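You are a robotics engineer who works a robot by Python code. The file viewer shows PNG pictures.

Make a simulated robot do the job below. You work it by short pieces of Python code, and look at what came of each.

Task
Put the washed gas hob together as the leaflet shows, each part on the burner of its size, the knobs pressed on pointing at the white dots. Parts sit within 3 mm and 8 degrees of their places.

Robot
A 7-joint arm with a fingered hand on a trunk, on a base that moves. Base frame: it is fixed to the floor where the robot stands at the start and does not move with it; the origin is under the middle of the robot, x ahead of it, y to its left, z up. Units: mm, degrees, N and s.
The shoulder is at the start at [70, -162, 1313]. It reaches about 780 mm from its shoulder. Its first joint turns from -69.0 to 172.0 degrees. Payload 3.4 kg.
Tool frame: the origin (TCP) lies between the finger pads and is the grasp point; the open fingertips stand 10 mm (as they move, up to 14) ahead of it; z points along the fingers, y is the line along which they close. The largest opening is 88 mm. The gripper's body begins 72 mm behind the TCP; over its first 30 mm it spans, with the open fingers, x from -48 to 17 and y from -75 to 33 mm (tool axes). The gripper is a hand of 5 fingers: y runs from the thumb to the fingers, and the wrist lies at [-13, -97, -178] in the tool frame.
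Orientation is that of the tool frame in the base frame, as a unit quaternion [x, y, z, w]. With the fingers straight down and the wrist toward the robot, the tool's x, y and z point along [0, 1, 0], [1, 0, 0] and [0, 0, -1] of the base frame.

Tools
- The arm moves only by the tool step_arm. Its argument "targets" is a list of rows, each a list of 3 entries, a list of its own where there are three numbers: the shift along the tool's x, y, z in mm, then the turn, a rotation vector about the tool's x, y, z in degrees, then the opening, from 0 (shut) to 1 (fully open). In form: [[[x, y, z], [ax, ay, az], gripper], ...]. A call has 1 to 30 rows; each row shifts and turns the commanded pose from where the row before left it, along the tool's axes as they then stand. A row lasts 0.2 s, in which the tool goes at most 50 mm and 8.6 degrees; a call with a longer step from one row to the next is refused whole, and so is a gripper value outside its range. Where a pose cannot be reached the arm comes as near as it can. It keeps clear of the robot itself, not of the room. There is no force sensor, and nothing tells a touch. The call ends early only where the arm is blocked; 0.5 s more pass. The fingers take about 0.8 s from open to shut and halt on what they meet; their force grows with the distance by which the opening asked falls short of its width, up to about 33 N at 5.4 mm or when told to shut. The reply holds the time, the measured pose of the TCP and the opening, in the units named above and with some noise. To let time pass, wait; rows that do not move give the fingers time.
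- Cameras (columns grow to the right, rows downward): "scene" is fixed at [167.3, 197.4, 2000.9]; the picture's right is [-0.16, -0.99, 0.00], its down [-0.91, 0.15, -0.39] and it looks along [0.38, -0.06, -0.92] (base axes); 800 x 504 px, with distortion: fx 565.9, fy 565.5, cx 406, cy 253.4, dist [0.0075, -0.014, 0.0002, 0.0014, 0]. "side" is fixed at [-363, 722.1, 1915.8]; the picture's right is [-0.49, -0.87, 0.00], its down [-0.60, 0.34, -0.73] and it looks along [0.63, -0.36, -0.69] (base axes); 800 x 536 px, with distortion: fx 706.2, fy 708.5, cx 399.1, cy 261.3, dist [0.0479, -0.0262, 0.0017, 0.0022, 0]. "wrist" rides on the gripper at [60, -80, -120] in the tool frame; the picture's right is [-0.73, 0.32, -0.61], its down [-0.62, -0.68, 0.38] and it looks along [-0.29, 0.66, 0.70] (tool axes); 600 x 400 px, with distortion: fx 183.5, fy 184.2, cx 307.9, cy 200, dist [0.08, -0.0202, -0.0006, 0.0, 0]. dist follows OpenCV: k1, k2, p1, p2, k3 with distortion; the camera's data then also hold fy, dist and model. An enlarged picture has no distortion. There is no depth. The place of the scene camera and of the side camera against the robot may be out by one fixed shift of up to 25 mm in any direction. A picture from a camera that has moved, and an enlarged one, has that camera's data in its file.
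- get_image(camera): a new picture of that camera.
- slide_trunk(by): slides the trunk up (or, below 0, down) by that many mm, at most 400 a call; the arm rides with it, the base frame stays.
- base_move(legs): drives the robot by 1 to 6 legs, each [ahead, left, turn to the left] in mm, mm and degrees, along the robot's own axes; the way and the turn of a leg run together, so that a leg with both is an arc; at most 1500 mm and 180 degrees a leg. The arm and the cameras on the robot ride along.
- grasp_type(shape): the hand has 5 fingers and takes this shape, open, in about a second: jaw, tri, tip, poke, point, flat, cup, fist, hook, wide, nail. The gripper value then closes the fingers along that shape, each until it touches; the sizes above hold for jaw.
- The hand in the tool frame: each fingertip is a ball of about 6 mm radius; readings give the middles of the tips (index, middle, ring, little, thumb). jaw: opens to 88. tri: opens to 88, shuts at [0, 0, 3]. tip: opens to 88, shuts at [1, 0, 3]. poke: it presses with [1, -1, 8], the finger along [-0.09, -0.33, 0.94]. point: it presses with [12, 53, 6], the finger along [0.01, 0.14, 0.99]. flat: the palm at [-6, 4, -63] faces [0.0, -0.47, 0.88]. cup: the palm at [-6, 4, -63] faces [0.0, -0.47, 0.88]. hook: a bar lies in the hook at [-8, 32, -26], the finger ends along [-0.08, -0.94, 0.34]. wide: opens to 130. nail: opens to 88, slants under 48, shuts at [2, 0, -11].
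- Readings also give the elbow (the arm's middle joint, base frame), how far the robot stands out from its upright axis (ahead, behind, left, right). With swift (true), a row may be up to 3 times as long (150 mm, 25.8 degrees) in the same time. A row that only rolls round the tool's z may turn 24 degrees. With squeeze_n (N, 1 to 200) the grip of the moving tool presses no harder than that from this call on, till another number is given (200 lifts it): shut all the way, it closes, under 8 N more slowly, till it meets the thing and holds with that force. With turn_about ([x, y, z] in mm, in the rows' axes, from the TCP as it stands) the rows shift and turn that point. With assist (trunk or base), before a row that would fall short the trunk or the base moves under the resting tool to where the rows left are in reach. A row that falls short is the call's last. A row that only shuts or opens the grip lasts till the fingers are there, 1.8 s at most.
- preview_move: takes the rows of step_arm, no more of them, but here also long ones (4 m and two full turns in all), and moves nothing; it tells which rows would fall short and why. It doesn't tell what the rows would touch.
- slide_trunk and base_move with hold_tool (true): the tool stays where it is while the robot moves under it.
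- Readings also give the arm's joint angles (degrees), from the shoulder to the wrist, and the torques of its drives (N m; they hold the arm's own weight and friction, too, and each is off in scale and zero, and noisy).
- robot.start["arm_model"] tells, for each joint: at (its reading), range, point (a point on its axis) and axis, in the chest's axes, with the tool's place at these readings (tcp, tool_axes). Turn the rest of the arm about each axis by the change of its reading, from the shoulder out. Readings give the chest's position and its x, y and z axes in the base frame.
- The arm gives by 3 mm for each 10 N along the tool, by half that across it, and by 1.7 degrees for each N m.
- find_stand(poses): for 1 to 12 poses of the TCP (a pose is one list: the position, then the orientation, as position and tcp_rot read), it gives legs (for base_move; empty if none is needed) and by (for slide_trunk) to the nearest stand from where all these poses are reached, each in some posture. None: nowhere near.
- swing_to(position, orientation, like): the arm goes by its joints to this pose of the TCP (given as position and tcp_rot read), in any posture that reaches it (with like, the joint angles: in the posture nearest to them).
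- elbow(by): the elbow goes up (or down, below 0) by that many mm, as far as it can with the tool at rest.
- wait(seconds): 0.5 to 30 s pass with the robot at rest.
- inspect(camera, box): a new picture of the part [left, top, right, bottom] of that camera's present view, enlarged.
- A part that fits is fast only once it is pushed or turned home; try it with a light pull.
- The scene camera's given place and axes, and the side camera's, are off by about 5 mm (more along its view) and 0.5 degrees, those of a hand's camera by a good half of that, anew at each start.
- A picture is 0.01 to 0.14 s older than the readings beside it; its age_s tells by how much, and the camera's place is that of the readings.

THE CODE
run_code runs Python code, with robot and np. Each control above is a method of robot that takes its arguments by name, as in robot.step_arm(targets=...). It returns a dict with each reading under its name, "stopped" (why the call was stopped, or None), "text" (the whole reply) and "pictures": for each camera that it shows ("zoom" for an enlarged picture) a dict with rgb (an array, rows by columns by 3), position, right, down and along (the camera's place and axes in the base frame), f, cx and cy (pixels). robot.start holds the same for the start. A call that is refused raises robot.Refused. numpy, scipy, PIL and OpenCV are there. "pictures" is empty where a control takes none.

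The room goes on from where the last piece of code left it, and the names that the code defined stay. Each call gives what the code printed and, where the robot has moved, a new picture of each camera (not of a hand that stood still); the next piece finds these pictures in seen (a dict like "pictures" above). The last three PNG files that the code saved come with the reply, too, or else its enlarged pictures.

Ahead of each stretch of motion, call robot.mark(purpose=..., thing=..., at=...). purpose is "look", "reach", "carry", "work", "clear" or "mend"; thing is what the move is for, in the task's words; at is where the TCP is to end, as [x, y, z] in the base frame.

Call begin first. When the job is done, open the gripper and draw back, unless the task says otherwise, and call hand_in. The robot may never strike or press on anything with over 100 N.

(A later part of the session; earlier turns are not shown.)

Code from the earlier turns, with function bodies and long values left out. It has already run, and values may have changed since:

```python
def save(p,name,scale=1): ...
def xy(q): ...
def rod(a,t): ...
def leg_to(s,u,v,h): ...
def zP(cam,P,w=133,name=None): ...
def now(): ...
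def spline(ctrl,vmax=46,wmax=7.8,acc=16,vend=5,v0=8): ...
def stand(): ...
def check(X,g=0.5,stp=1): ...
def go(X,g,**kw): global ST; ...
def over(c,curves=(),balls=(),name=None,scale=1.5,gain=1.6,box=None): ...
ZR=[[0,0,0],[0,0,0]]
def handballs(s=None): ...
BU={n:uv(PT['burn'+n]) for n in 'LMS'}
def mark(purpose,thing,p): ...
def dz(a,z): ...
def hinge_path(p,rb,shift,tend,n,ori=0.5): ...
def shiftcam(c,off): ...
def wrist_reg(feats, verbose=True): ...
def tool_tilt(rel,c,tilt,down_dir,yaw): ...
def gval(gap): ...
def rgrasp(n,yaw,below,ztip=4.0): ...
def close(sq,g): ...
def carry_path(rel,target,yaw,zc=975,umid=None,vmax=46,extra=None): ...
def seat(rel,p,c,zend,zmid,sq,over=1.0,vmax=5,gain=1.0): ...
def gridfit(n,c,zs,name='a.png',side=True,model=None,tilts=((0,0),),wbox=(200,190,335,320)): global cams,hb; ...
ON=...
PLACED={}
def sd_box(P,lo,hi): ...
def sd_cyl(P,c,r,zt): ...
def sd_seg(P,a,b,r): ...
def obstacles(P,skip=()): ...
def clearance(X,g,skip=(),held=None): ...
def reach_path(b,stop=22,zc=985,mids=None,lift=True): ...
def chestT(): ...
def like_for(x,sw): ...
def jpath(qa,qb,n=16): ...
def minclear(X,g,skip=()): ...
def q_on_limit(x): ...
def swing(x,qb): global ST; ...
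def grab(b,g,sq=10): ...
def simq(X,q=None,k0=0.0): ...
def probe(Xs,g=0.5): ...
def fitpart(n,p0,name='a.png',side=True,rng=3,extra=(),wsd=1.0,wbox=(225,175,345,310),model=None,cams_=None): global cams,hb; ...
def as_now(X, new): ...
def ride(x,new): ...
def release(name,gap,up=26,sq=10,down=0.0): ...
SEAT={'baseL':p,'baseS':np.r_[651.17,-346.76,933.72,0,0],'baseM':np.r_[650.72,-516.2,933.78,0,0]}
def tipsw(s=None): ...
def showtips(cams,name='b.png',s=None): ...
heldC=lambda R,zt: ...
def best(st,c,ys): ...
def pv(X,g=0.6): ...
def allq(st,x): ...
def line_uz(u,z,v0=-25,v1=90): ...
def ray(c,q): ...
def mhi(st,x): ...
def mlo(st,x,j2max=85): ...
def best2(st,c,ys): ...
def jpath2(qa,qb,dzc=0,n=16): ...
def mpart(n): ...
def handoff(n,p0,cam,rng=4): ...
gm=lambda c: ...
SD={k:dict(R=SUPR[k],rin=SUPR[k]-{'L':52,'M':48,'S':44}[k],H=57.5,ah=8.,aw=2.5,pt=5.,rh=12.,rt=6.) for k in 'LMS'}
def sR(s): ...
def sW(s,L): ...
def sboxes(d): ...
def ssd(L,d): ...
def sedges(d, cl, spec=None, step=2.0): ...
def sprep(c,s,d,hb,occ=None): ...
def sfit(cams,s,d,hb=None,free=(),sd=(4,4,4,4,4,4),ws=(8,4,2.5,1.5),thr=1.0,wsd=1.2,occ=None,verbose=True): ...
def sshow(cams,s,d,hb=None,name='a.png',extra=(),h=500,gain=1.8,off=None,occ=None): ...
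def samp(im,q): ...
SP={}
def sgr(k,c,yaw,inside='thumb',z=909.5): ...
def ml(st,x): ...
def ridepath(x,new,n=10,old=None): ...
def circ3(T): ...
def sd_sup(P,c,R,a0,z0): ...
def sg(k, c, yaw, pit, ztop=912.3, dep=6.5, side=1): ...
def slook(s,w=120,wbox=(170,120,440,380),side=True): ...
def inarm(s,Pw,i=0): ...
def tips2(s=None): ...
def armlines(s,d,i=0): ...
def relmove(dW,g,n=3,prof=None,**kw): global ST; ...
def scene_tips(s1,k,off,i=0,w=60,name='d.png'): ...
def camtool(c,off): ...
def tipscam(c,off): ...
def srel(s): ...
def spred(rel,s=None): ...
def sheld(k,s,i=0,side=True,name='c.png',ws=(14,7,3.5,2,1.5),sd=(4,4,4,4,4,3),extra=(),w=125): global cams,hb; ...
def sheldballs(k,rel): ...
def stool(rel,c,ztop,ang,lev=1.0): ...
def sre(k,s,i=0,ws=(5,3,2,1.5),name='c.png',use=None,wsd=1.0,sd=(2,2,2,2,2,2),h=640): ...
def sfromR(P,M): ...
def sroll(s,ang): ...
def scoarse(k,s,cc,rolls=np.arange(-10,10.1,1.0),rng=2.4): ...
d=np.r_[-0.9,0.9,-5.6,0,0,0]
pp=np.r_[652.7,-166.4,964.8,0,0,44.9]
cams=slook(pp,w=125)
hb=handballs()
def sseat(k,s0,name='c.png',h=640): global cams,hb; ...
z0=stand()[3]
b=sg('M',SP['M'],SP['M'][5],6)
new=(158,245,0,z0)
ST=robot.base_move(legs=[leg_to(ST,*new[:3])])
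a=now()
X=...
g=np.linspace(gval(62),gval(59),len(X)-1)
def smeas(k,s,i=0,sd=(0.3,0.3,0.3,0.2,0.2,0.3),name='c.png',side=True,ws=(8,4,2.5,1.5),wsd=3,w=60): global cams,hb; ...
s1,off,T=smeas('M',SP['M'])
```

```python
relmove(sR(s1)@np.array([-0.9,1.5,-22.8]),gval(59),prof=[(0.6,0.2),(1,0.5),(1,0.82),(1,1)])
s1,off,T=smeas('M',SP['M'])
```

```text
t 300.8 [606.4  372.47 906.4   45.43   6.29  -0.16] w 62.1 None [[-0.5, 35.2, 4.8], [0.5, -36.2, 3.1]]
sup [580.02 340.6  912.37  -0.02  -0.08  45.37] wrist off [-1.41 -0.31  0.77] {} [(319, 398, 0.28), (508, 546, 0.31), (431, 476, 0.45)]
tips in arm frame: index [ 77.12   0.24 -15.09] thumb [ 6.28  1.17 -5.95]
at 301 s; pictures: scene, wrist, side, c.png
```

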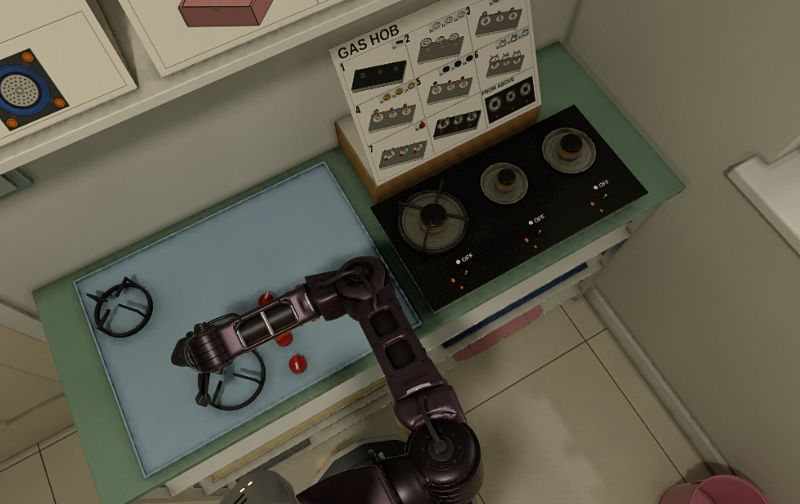

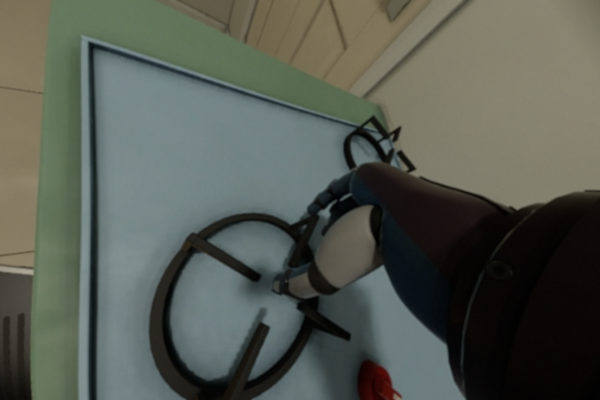

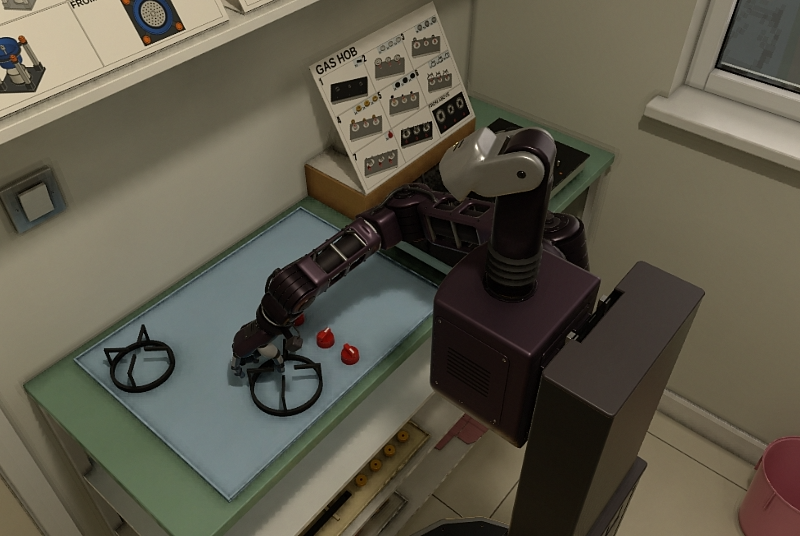

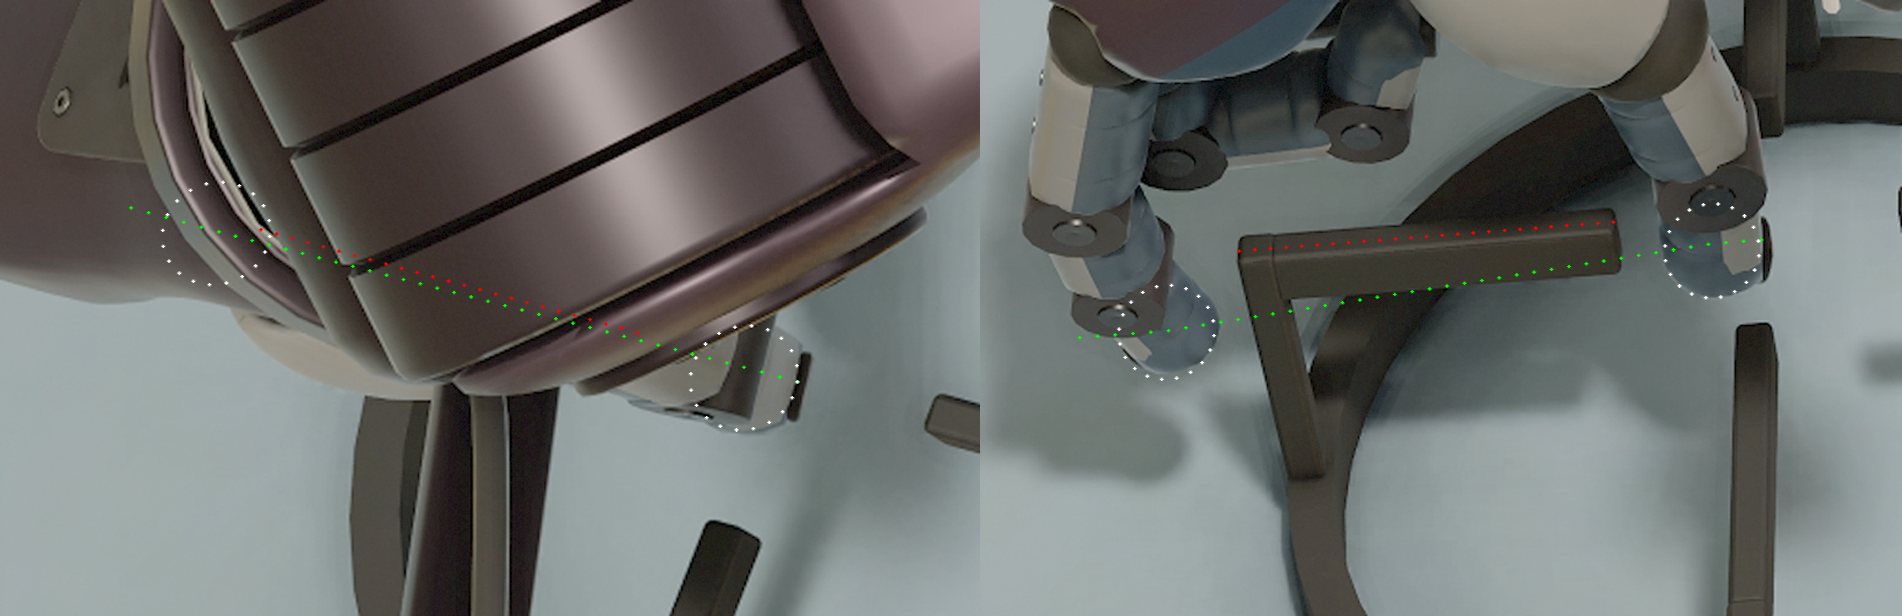

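```python
ST=robot.step_arm(targets=[ZR+[0.0]],squeeze_n=16); print(ST['time'],ST['gripper_width'],ST['fingertips'])
s1,off,T=smeas('M',s1,sd=(2,2,1,1,1,2),name='d.png')
bM=sg('M',BU['M'],-45.2,6,964.9)
if 38<ST['gripper_width']<47 and np.abs(T[:,1]).max()<1.9:
    rel=srel(s1); a=now(); mark('carry','medium pan support',bM)
    go(np.array([a,dz(a,2),dz(a,6),dz(a,10),dz(a,12)]),0,squeeze_n=16)
    s2=sheld('M',spred(rel))
```

```text
302.9 40.3 [[-1.2, 26.8, 3.3], [-7.2, -3.1, -44.7], [-20.0, -6.0, -50.4], [-30.0, -5.6, -56.7], [-0.1, -27.6, 2.6]]
sup [579.89 340.39 912.38  -0.01  -0.1   45.07] wrist off [-1.58 -1.89  1.49] {} [(305, 390, 0.27), (471, 511, 0.31), (408, 465, 0.47)]
tips in arm frame: index [ 69.19   0.08 -12.72] thumb [15.15  0.89 -6.45]
t 304.1 at [607.94 372.31 918.2   45.43   5.85  -0.07] err [ 1.6  -0.28 -0.2   0.   -0.11  0.02] w 39.5 q [72.7, 11.2, -90.9, 98.2, 50.3, -65.9, 47.0]
tips [[-1.2, 26.8, 3.3], [-7.0, -1.6, -49.3], [1.0, -28.7, 2.9]]
sup [580.53 340.84 923.28   1.2    0.67  43.67] wrist off [-2.06 -0.94  0.04] {} [(320, 382, 0.31), (495, 520, 0.49), (421, 472, 0.44)]
tips in arm frame: index [ 69.19   0.42 -12.56] thumb [14.01  1.   -6.2 ] ring centre [579.87 342.03 866.6 ]
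at 304 s; pictures: scene, wrist, side, d.png, c.png
```

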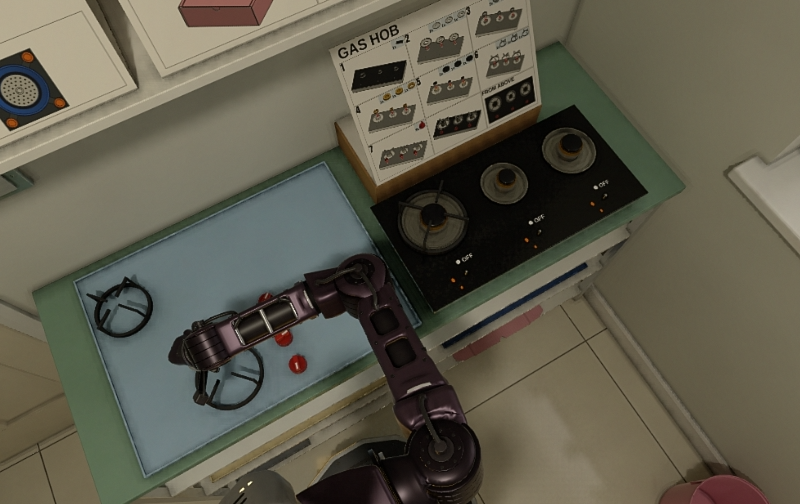

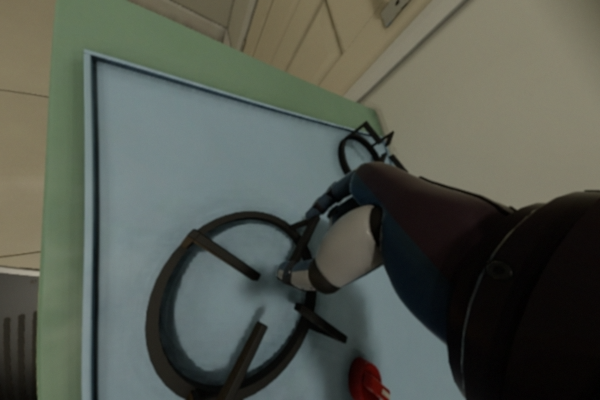

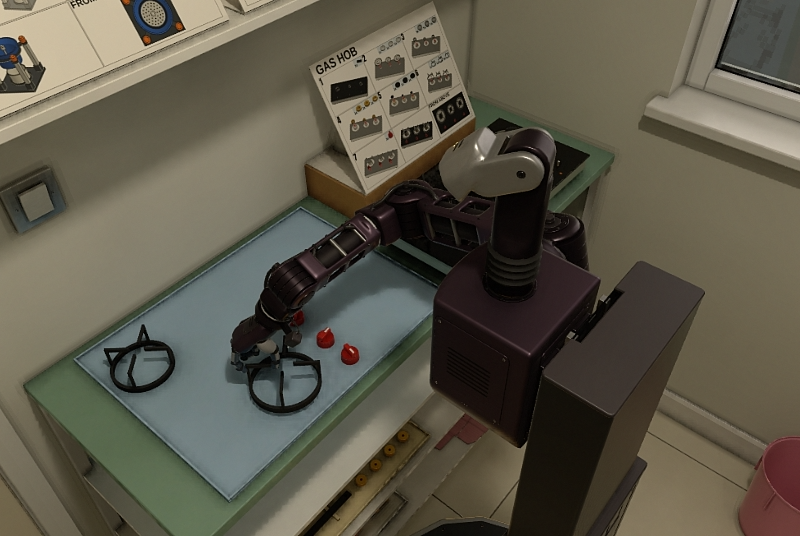

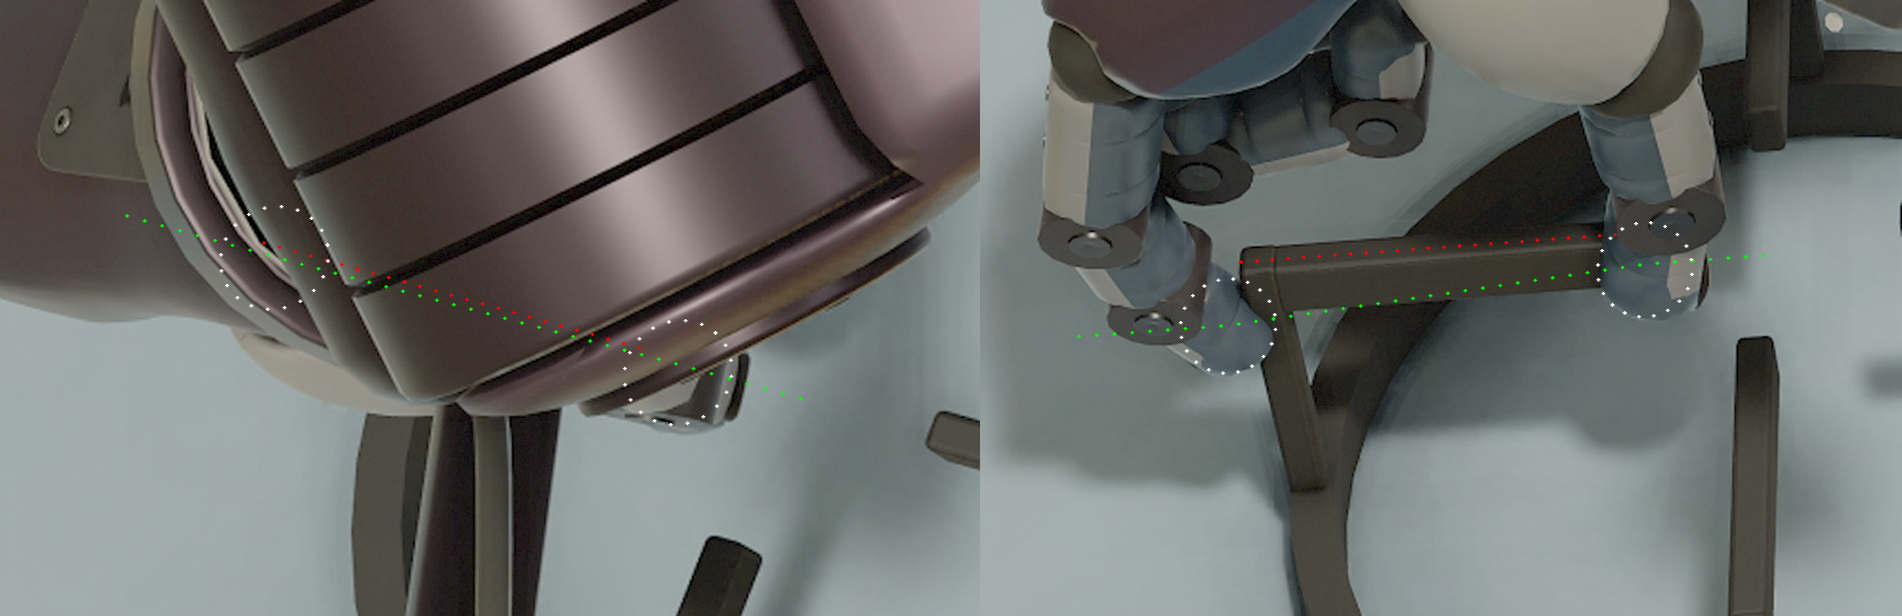

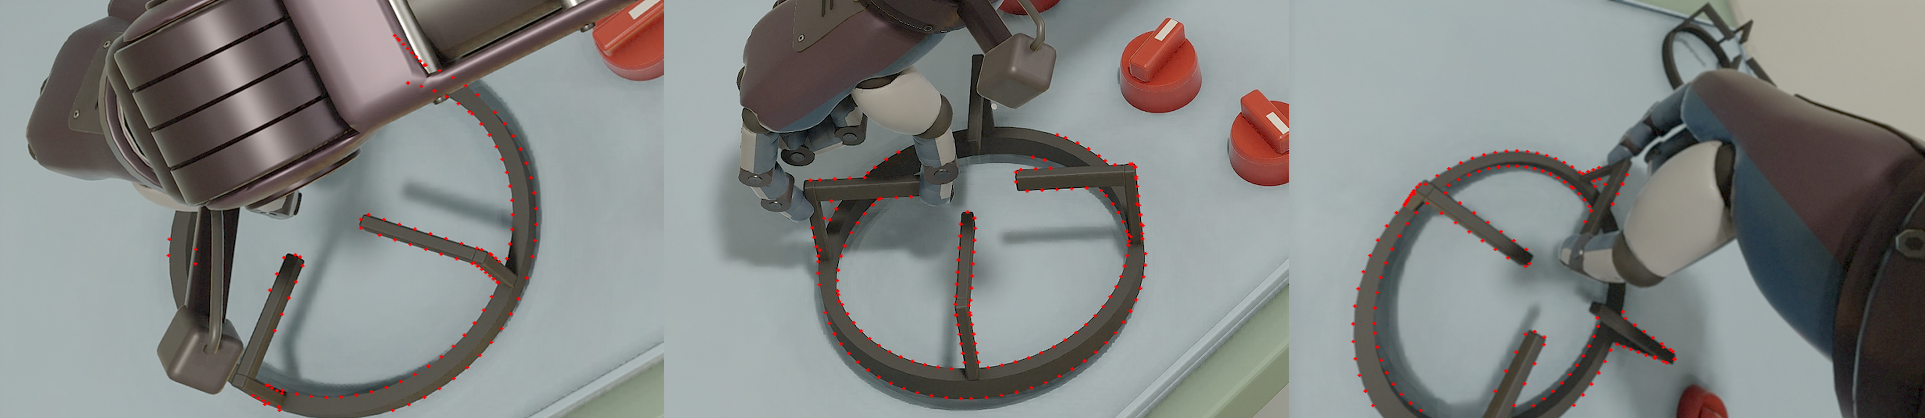

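```python
rel=srel(s2); a=now(); newM=(138,-5,0,stand()[3])
endp=np.r_[672,-330,1040,-8,6,0]; pre=ridepath(endp,stand(),old=newM)[-1]; print(pre)
X=spline([a,dz(a,45),np.r_[a[0]+6,a[1]-20,1015,a[3:]],np.r_[675,140,1042,25,6,0],pre],vmax=44,acc=9,v0=6,vend=6)
HB=sheldballs('M',rel); check(X,0); print([mlo(stand(),x) for x in X[::2]]); clearance(X,gval(42),skip=('supM',),held=HB); clearance(ridepath(pre,newM),gval(42),skip=('supM',),held=HB)
bb=stool(rel,[651.3,-515.7],984,-45.2); print(bb)
X2=spline([endp,np.r_[endp[:2]*0.4+bb[:2]*0.6,1038,(endp[3:]*0.4+bb[3:]*0.6)],np.r_[bb[:2],1028,bb[3:]],dz(bb,14),bb],vmax=36,acc=8,v0=5,vend=4)
print([mlo(newM,x) for x in X2[::2]]); clearance(X2,gval(42),skip=('supM',),held=HB)
print(probe([X,as_now(X2,newM)],0))
```

```text
[ 691.71  -82.67 1040.     -8.06    6.     -0.  ]
rows 17 margins [21, 20, 18, 16, 15, 14, 13, 13, 13, 13, 13, 13, 13, 13, 13, 13, 13, 14]
every row is in reach
[(31, [89, 9, -111, 99, 57, -50, 60]), (31, [96, 8, -113, 101, 62, -48, 62]), (32, [105, 14, -115, 105, 70, -46, 60]), (30, [110, 26, -117, 110, 74, -47, 57]), (30, [110, 39, -115, 111, 75, -51, 53]), (26, [114, 48, -121, 110, 77, -51, 50]), (25, [113, 58, -119, 106, 77, -55, 47]), (24, [116, 62, -122, 102, 78, -55, 46]), (23, [117, 64, -124, 98, 78, -55, 46])]
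clear [((22, 17.0), 'psupL')]
clear [((22, 3.5), 'psupL')]
[ 683.2  -542.55  978.58  -43.57    6.23   -1.39]
[(22, [117, 64, -124, 97, 78, -55, 46]), (21, [117, 65, -125, 95, 78, -56, 46]), (21, [117, 66, -126, 88, 79, -57, 46]), (23, [113, 66, -123, 76, 80, -58, 45]), (23, [105, 65, -117, 63, 80, -58, 43]), (27, [101, 62, -119, 56, 84, -53, 43]), (28, [97, 62, -117, 55, 83, -52, 43])]
clear [((8, 12.0), 'stackM'), ((19, 12.0), 'hob')]
every row is in reach
at 304 s; pictures: scene, wrist, side
```

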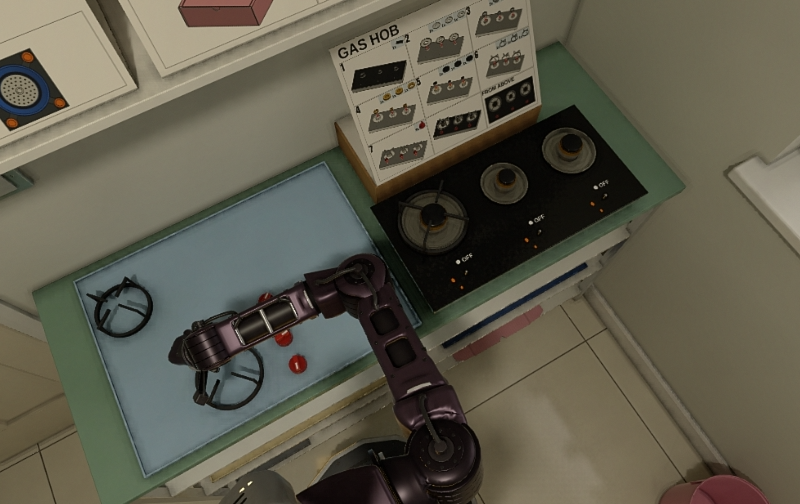

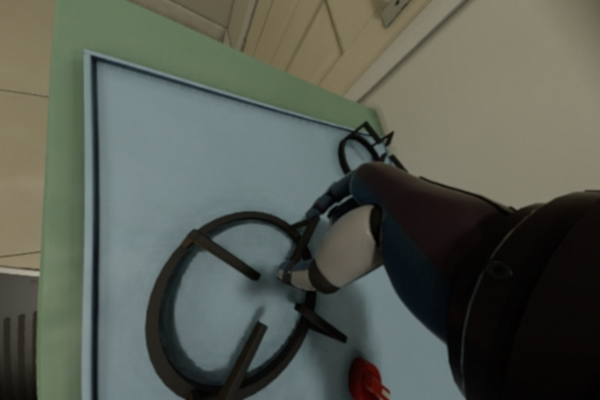

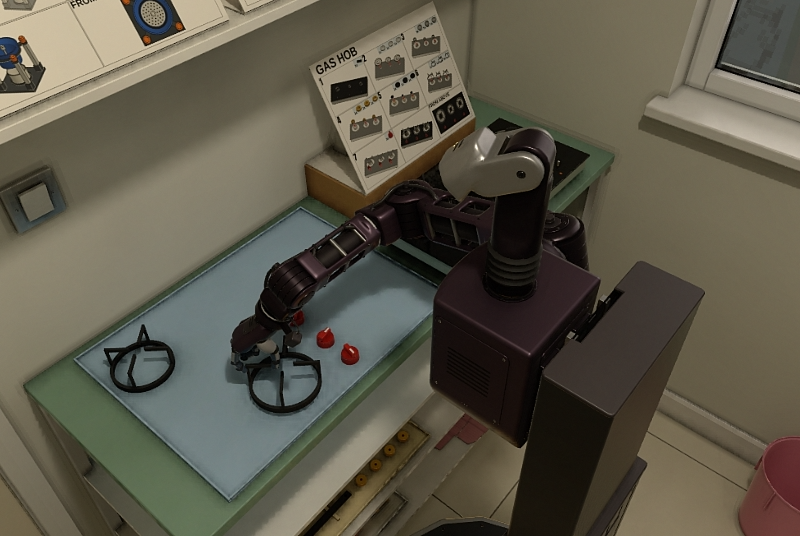

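```python
go(X,0,squeeze_n=16)
pp=spred(rel); cams=slook(pp,w=125,side=False); hb=handballs()
s3=scoarse('M',pp,cams,rolls=np.arange(-8,8.1,1)); s3,_=sfit(cams,s3,SD['M'],hb,sd=(2,2,2,2,2,2),wsd=1.5,ws=(4,2.5,1.5),thr=0.6); off=sfit.off
T=inarm(s3,tipscam(cams[-1],off)); print(T)
save(np.hstack([over(c,[sW(s3,sprep(c,s3,SD['M'],hb)[0][::3])],scale=600/c['rgb'].shape[0],gain=2.0)[:598] for c in (cams[0],shiftcam(cams[1],off))]),'c.png')
```

```text
t 308.1 at [ 689.59  -83.31 1041.7    -8.14    5.84   -0.42] err [-2.12 -0.63  1.7  -0.08 -0.16 -0.42] w 39.1 q [86.9, 67.3, -84.8, 98.9, 68.2, -69.0, 42.9]
tips [[-1.2, 26.8, 3.3], [-6.8, -2.3, -49.6], [-0.4, -27.3, 2.8]]
[(-8.0, 3.51), (-7.0, 3.57), (-6.0, 3.57), (-5.0, 3.73), (-4.0, 3.83), (-3.0, 3.94), (-2.0, 4.03), (-1.0, 4.05), (0.0, 4.08), (1.0, 4.07), (2.0, 3.9), (3.0, 3.93), (4.0, 3.83), (5.0, 3.65), (6.0, 3.36), (7.0, 3.17), (8.0, 3.12)]
sup [ 647.92  -80.54 1047.78    0.83   -0.59   -8.33] wrist off [-2.53 -0.19  1.28] {} [(413, 499, 0.27), (433, 488, 0.43)]
[[ 69.14   0.25 -12.89]
 [ 15.4    1.08  -6.63]]
at 308 s; pictures: scene, wrist, side, c.png
```

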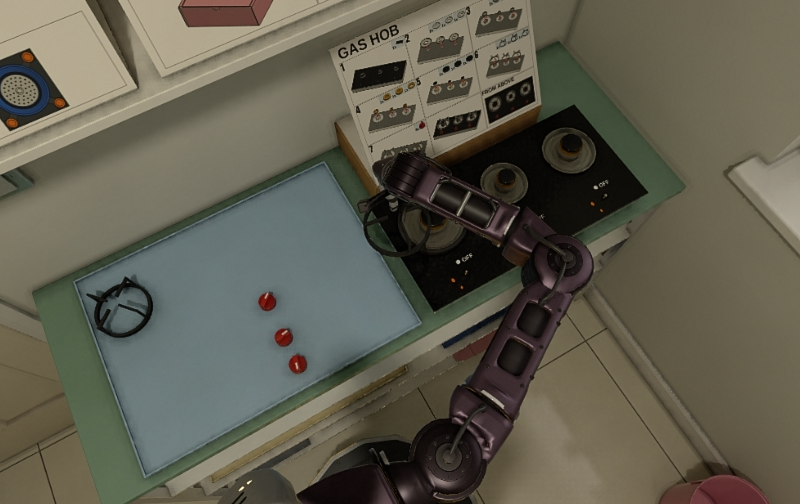

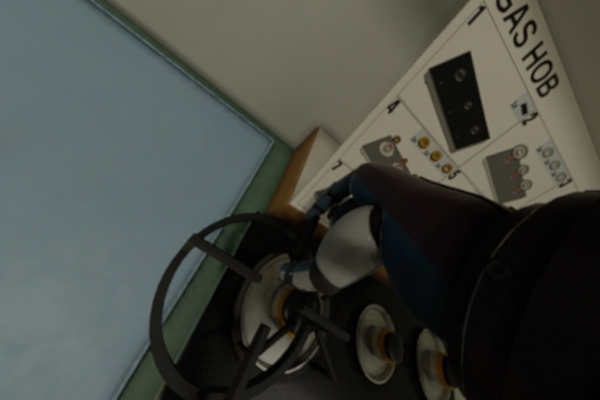

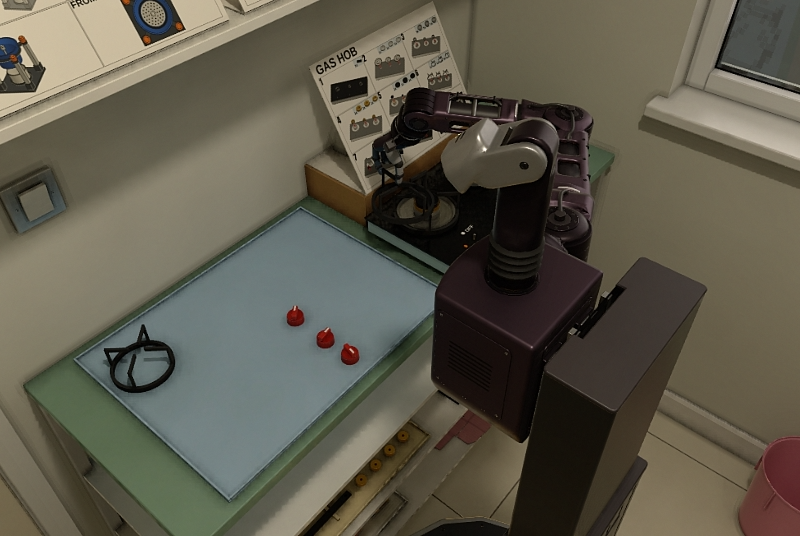

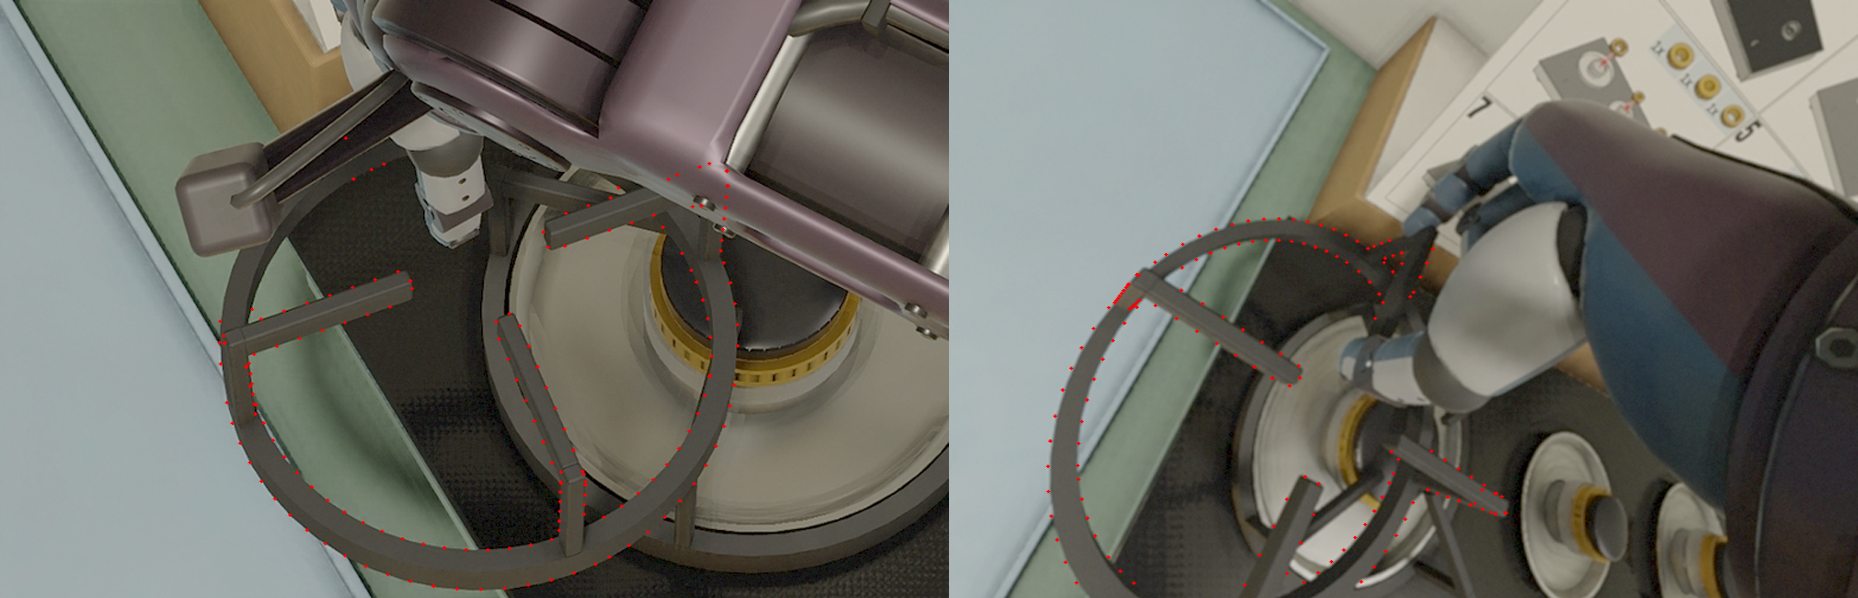

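```python
rel=srel(s3)
ST=robot.base_move(legs=[leg_to(ST,*newM[:3])]); print(ST['stopped'],ST['time'],now(),stand(),ST['gripper_width'])
pp=spred(rel); cams=slook(pp,w=125); hb=handballs()
s4=sre('M',scoarse('M',pp,cams[:2],rolls=np.arange(-8,8.1,1)),use=[0,1],ws=(3,2,1.5),name='d.png')
rel=srel(s4); cM=np.array([651.3,-515.6]); a=now(); bb=stool(rel,cM,983,-45.2); print(bb)
X=spline([a,np.r_[a[:2]*0.4+bb[:2]*0.6,1036,(a[3:]*0.4+bb[3:]*0.6)],np.r_[bb[:2],1026,bb[3:]],dz(bb,14),bb],vmax=32,acc=7,v0=4,vend=4)
check(X,0); clearance(X,gval(42),skip=('supM',),held=sheldballs('M',rel))
```

```text
None 310.2 [ 671.07 -337.6  1042.7    -8.39    5.83   -0.43] (np.float64(141.12158704397103), np.float64(-12.86653295145616), np.float64(-0.34583862386570274), np.float64(1222.6)) 39.1
[(-8.0, 3.07), (-7.0, 3.11), (-6.0, 3.13), (-5.0, 3.18), (-4.0, 3.24), (-3.0, 3.32), (-2.0, 3.36), (-1.0, 3.52), (0.0, 3.74), (1.0, 4.2), (2.0, 4.58), (3.0, 4.78), (4.0, 4.54), (5.0, 4.21), (6.0, 3.82), (7.0, 3.44), (8.0, 3.32)]
sup [ 627.82 -335.96 1048.14    4.1    -0.85   -8.88] wrist off [0. 0. 0.] {} [(501, 547, 0.38), (396, 614, 0.54)]
tips: index [ 67.83   0.68 -10.49] thumb [14.06  1.41 -4.5 ] ring centre [ 628.66 -331.91  991.59]
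[ 684.87 -542.82  977.05  -45.15    6.06   -4.63]
rows 12 margins [13, 13, 13, 13, 12, 12, 11, 12, 12, 13, 15, 16, 16]
every row is in reach
clear [((7, 12.0), 'stackM'), ((18, 12.0), 'hob')]
at 310 s; pictures: scene, wrist, side, d.png
```

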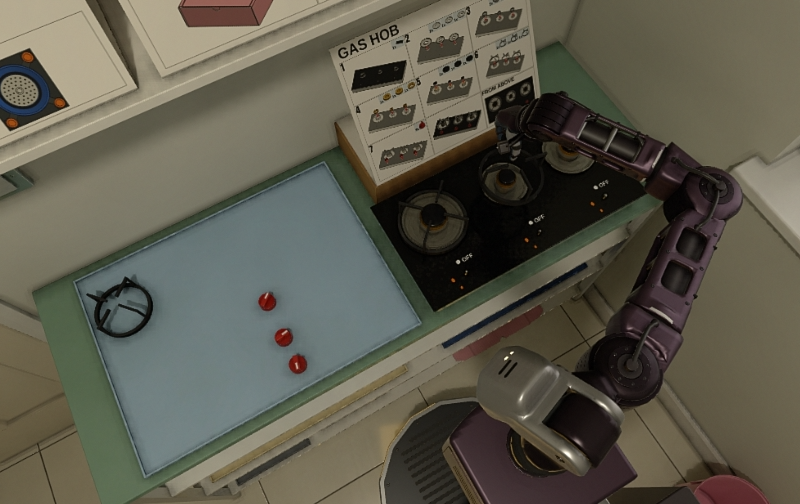

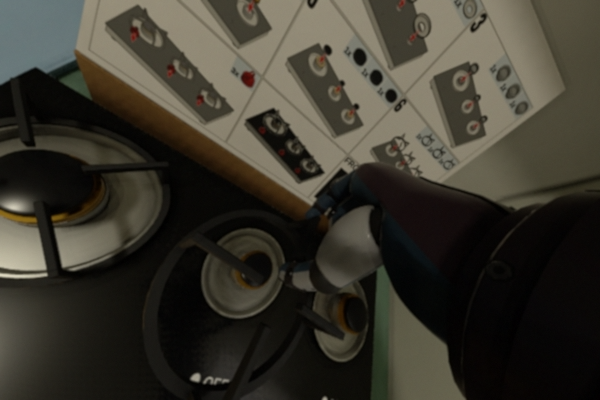

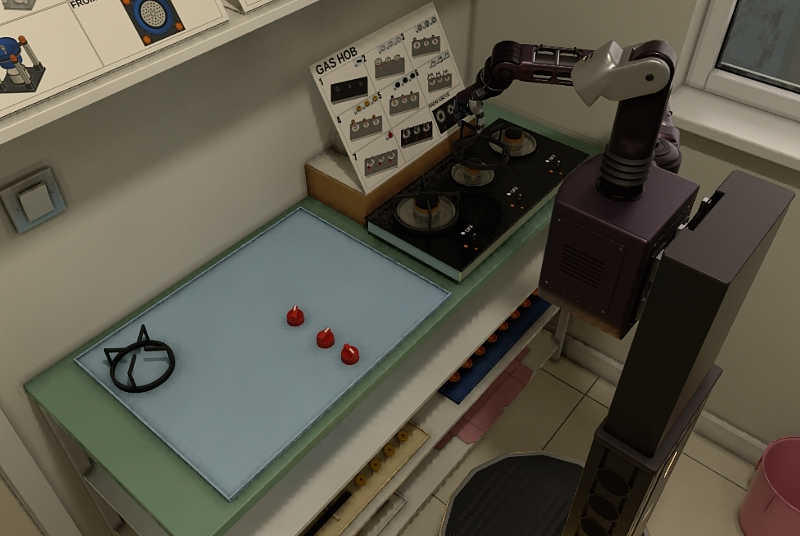

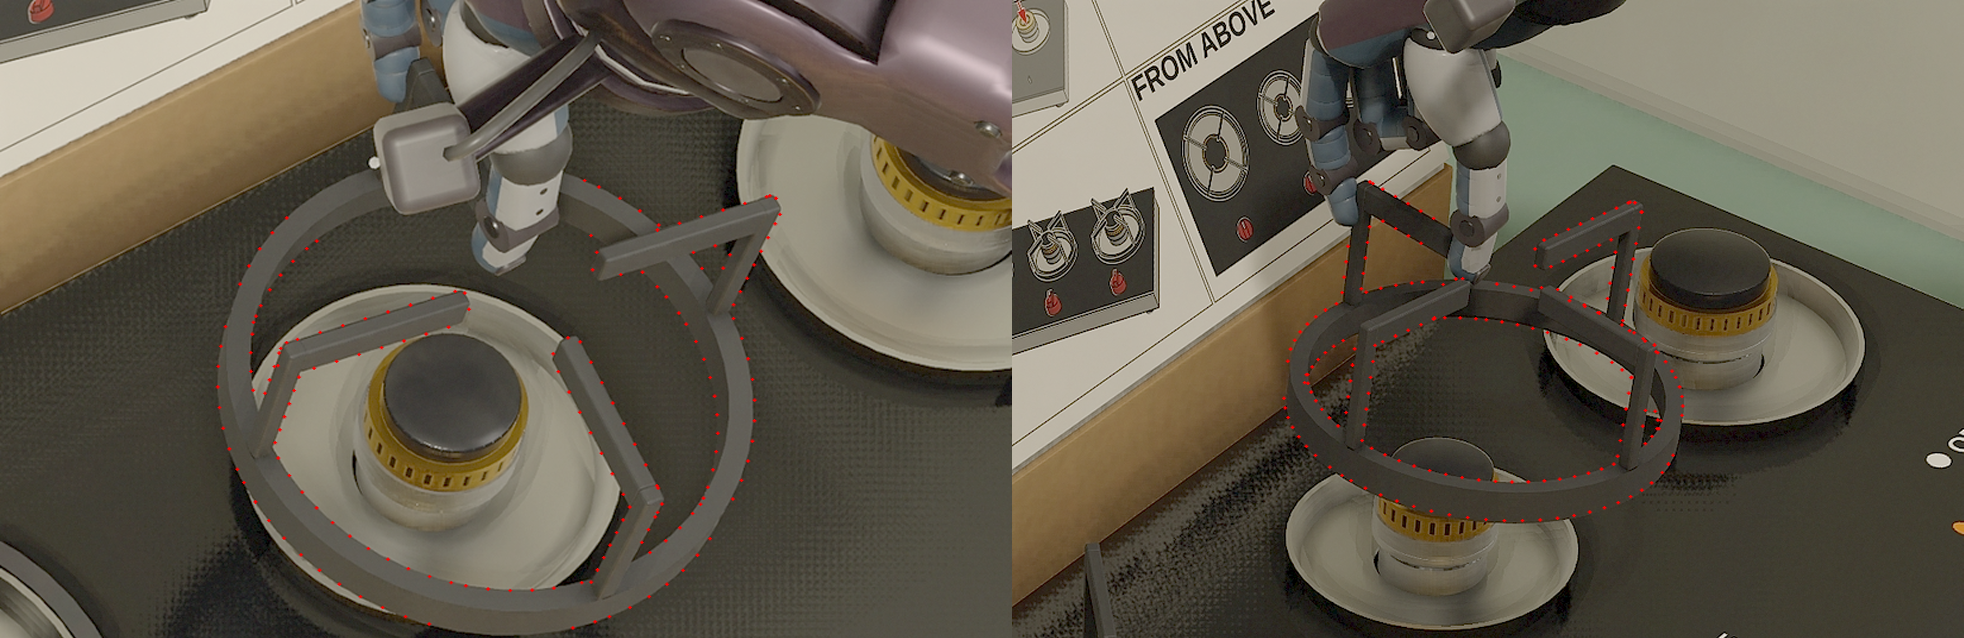

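```python
go(X,0,squeeze_n=16)
pp=spred(rel); print(pp); cams=slook(pp,w=115); hb=handballs()
s5=sre('M',scoarse('M',pp,cams[:2],rolls=np.arange(-6,6.1,1)),use=[0,1],ws=(3,2,1.5))
```

```text
t 313.1 at [ 685.96 -542.92  976.3   -44.96    6.26   -4.84] err [ 1.09 -0.1  -0.75  0.19  0.2  -0.2 ] w 39.1 q [80.8, 61.8, -87.8, 57.1, 64.2, -62.8, 45.7]
tips [[-1.2, 26.8, 3.3], [-6.8, -2.3, -49.6], [-0.5, -27.1, 3.1]]
[ 652.32 -515.83  982.42    0.      0.29  -44.98]
[(-6.0, 3.25), (-5.0, 3.27), (-4.0, 3.41), (-3.0, 3.69), (-2.0, 3.88), (-1.0, 4.36), (0.0, 4.82), (1.0, 4.67), (2.0, 4.3), (3.0, 3.93), (4.0, 3.69), (5.0, 3.51), (6.0, 3.38)]
sup [ 653.25 -516.95  981.38    0.11   -0.    -45.37] wrist off [0. 0. 0.] {} [(529, 586, 0.33), (522, 600, 0.34)]
tips: index [ 66.39  -0.54 -10.79] thumb [12.8  -0.23 -4.96] ring centre [ 653.25 -516.85  924.68]
at 313 s; pictures: scene, wrist, side, c.png
```

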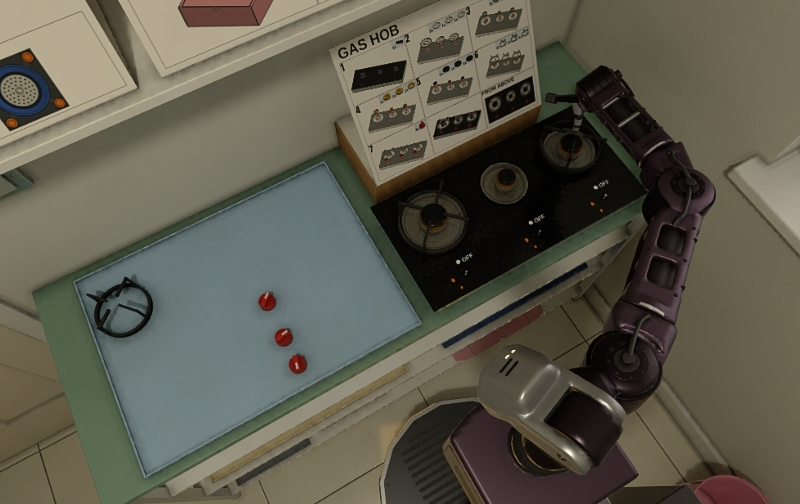

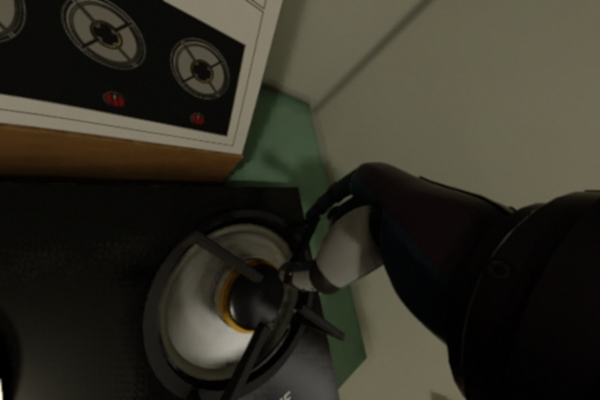

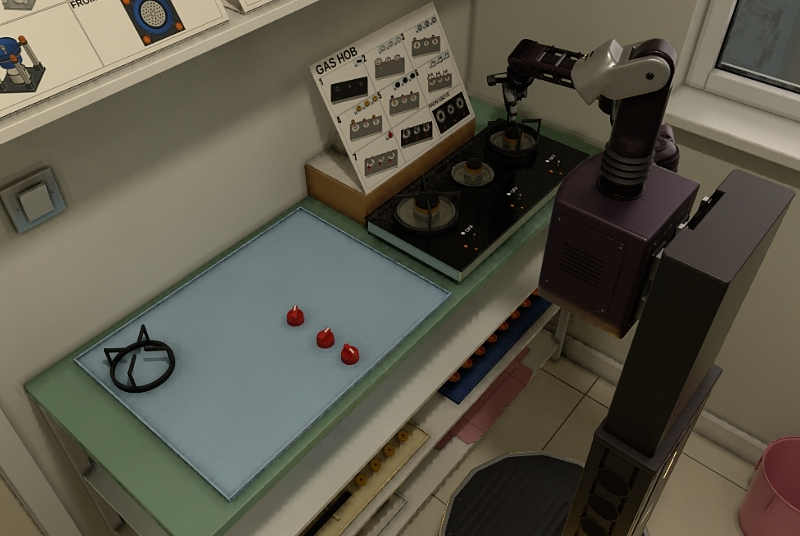

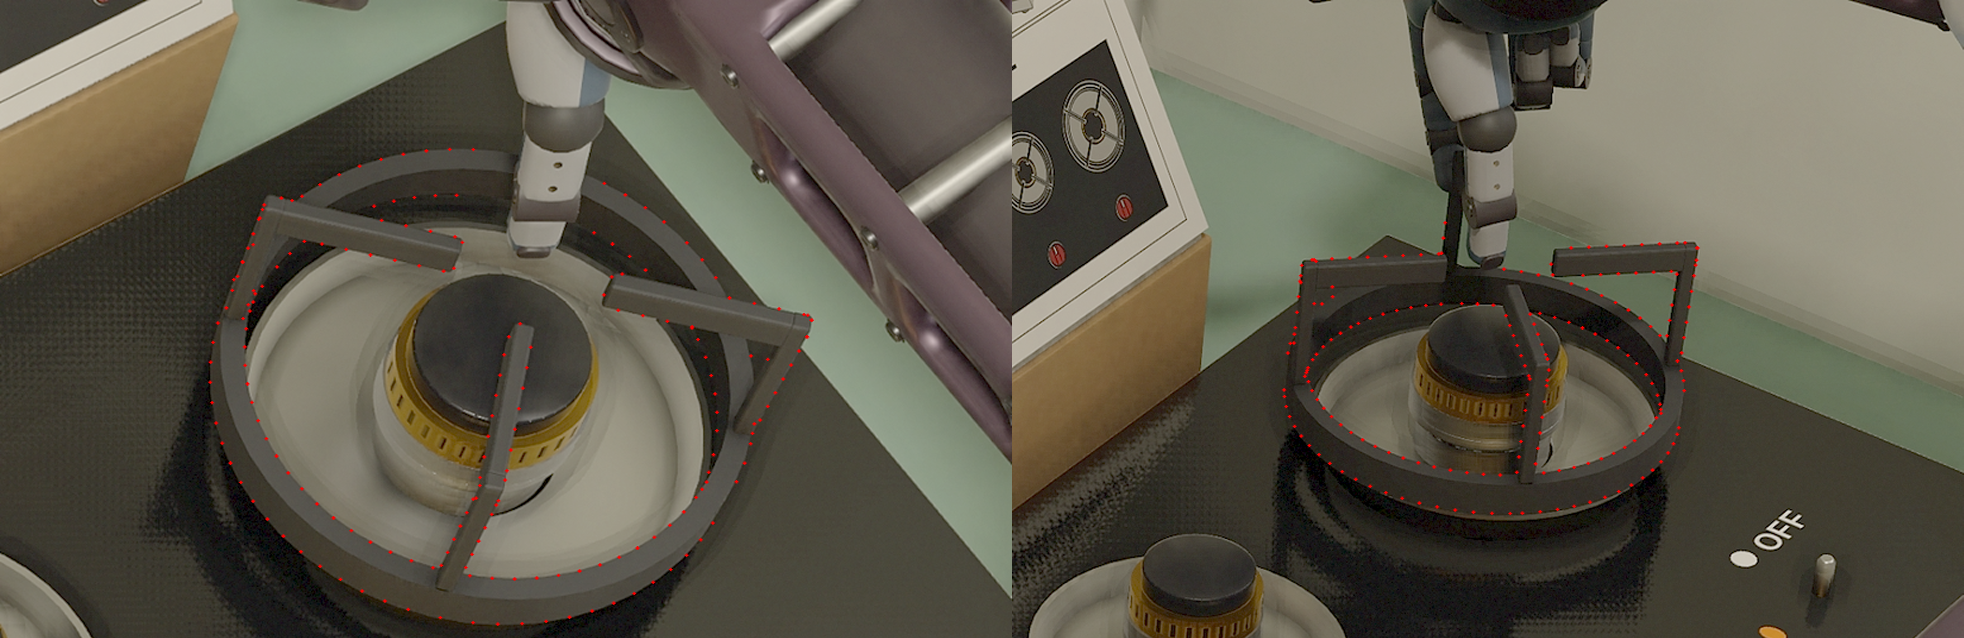

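```python
a=now(); bb=a+np.r_[-1.5,1.05,-10.5,0,0,0]
X=np.array([a+(bb-a)*t for t in (0,0.7,1.0,1.0,1.0)]); X[:,2]=a[2]+(bb[2]-a[2])*np.array([0,0.1,0.3,0.65,1])
rel=srel(s5); go(X,0,squeeze_n=16); print(ST['joint torques'])
pp=spred(rel); print(pp); cams=slook(pp,w=115); hb=handballs()
s6=sre('M',scoarse('M',pp,cams[:2],rolls=np.arange(-5,5.1,1)),use=[0,1],ws=(3,2,1.5))
```

```text
t 315.1 at [ 684.12 -542.98  965.8   -44.95    6.3    -4.68] err [-0.34 -1.11  0.    0.01  0.03  0.16] w 39.1 q [79.5, 61.9, -87.9, 57.6, 63.8, -61.7, 46.7]
tips [[-1.2, 26.8, 3.3], [-6.8, -2.3, -49.6], [-0.5, -27.1, 3.1]]
[11.49, 2.78, 4.64, -0.37, -0.42, 0.21, 0.1]
[ 651.4  -517.02  970.89    0.24   -0.09  -45.38]
[(-5.0, 3.55), (-4.0, 3.81), (-3.0, 4.01), (-2.0, 4.3), (-1.0, 4.61), (0.0, 4.7), (1.0, 4.7), (2.0, 4.39), (3.0, 4.0), (4.0, 3.72), (5.0, 3.51)]
sup [ 651.17 -516.45  971.11    0.31   -0.22  -45.4 ] wrist off [0. 0. 0.] {} [(492, 590, 0.33), (474, 596, 0.39)]
tips: index [ 67.33   0.11 -10.56] thumb [13.75  0.4  -4.73] ring centre [ 651.39 -516.14  914.42]
at 315 s; pictures: scene, wrist, side, c.png
```

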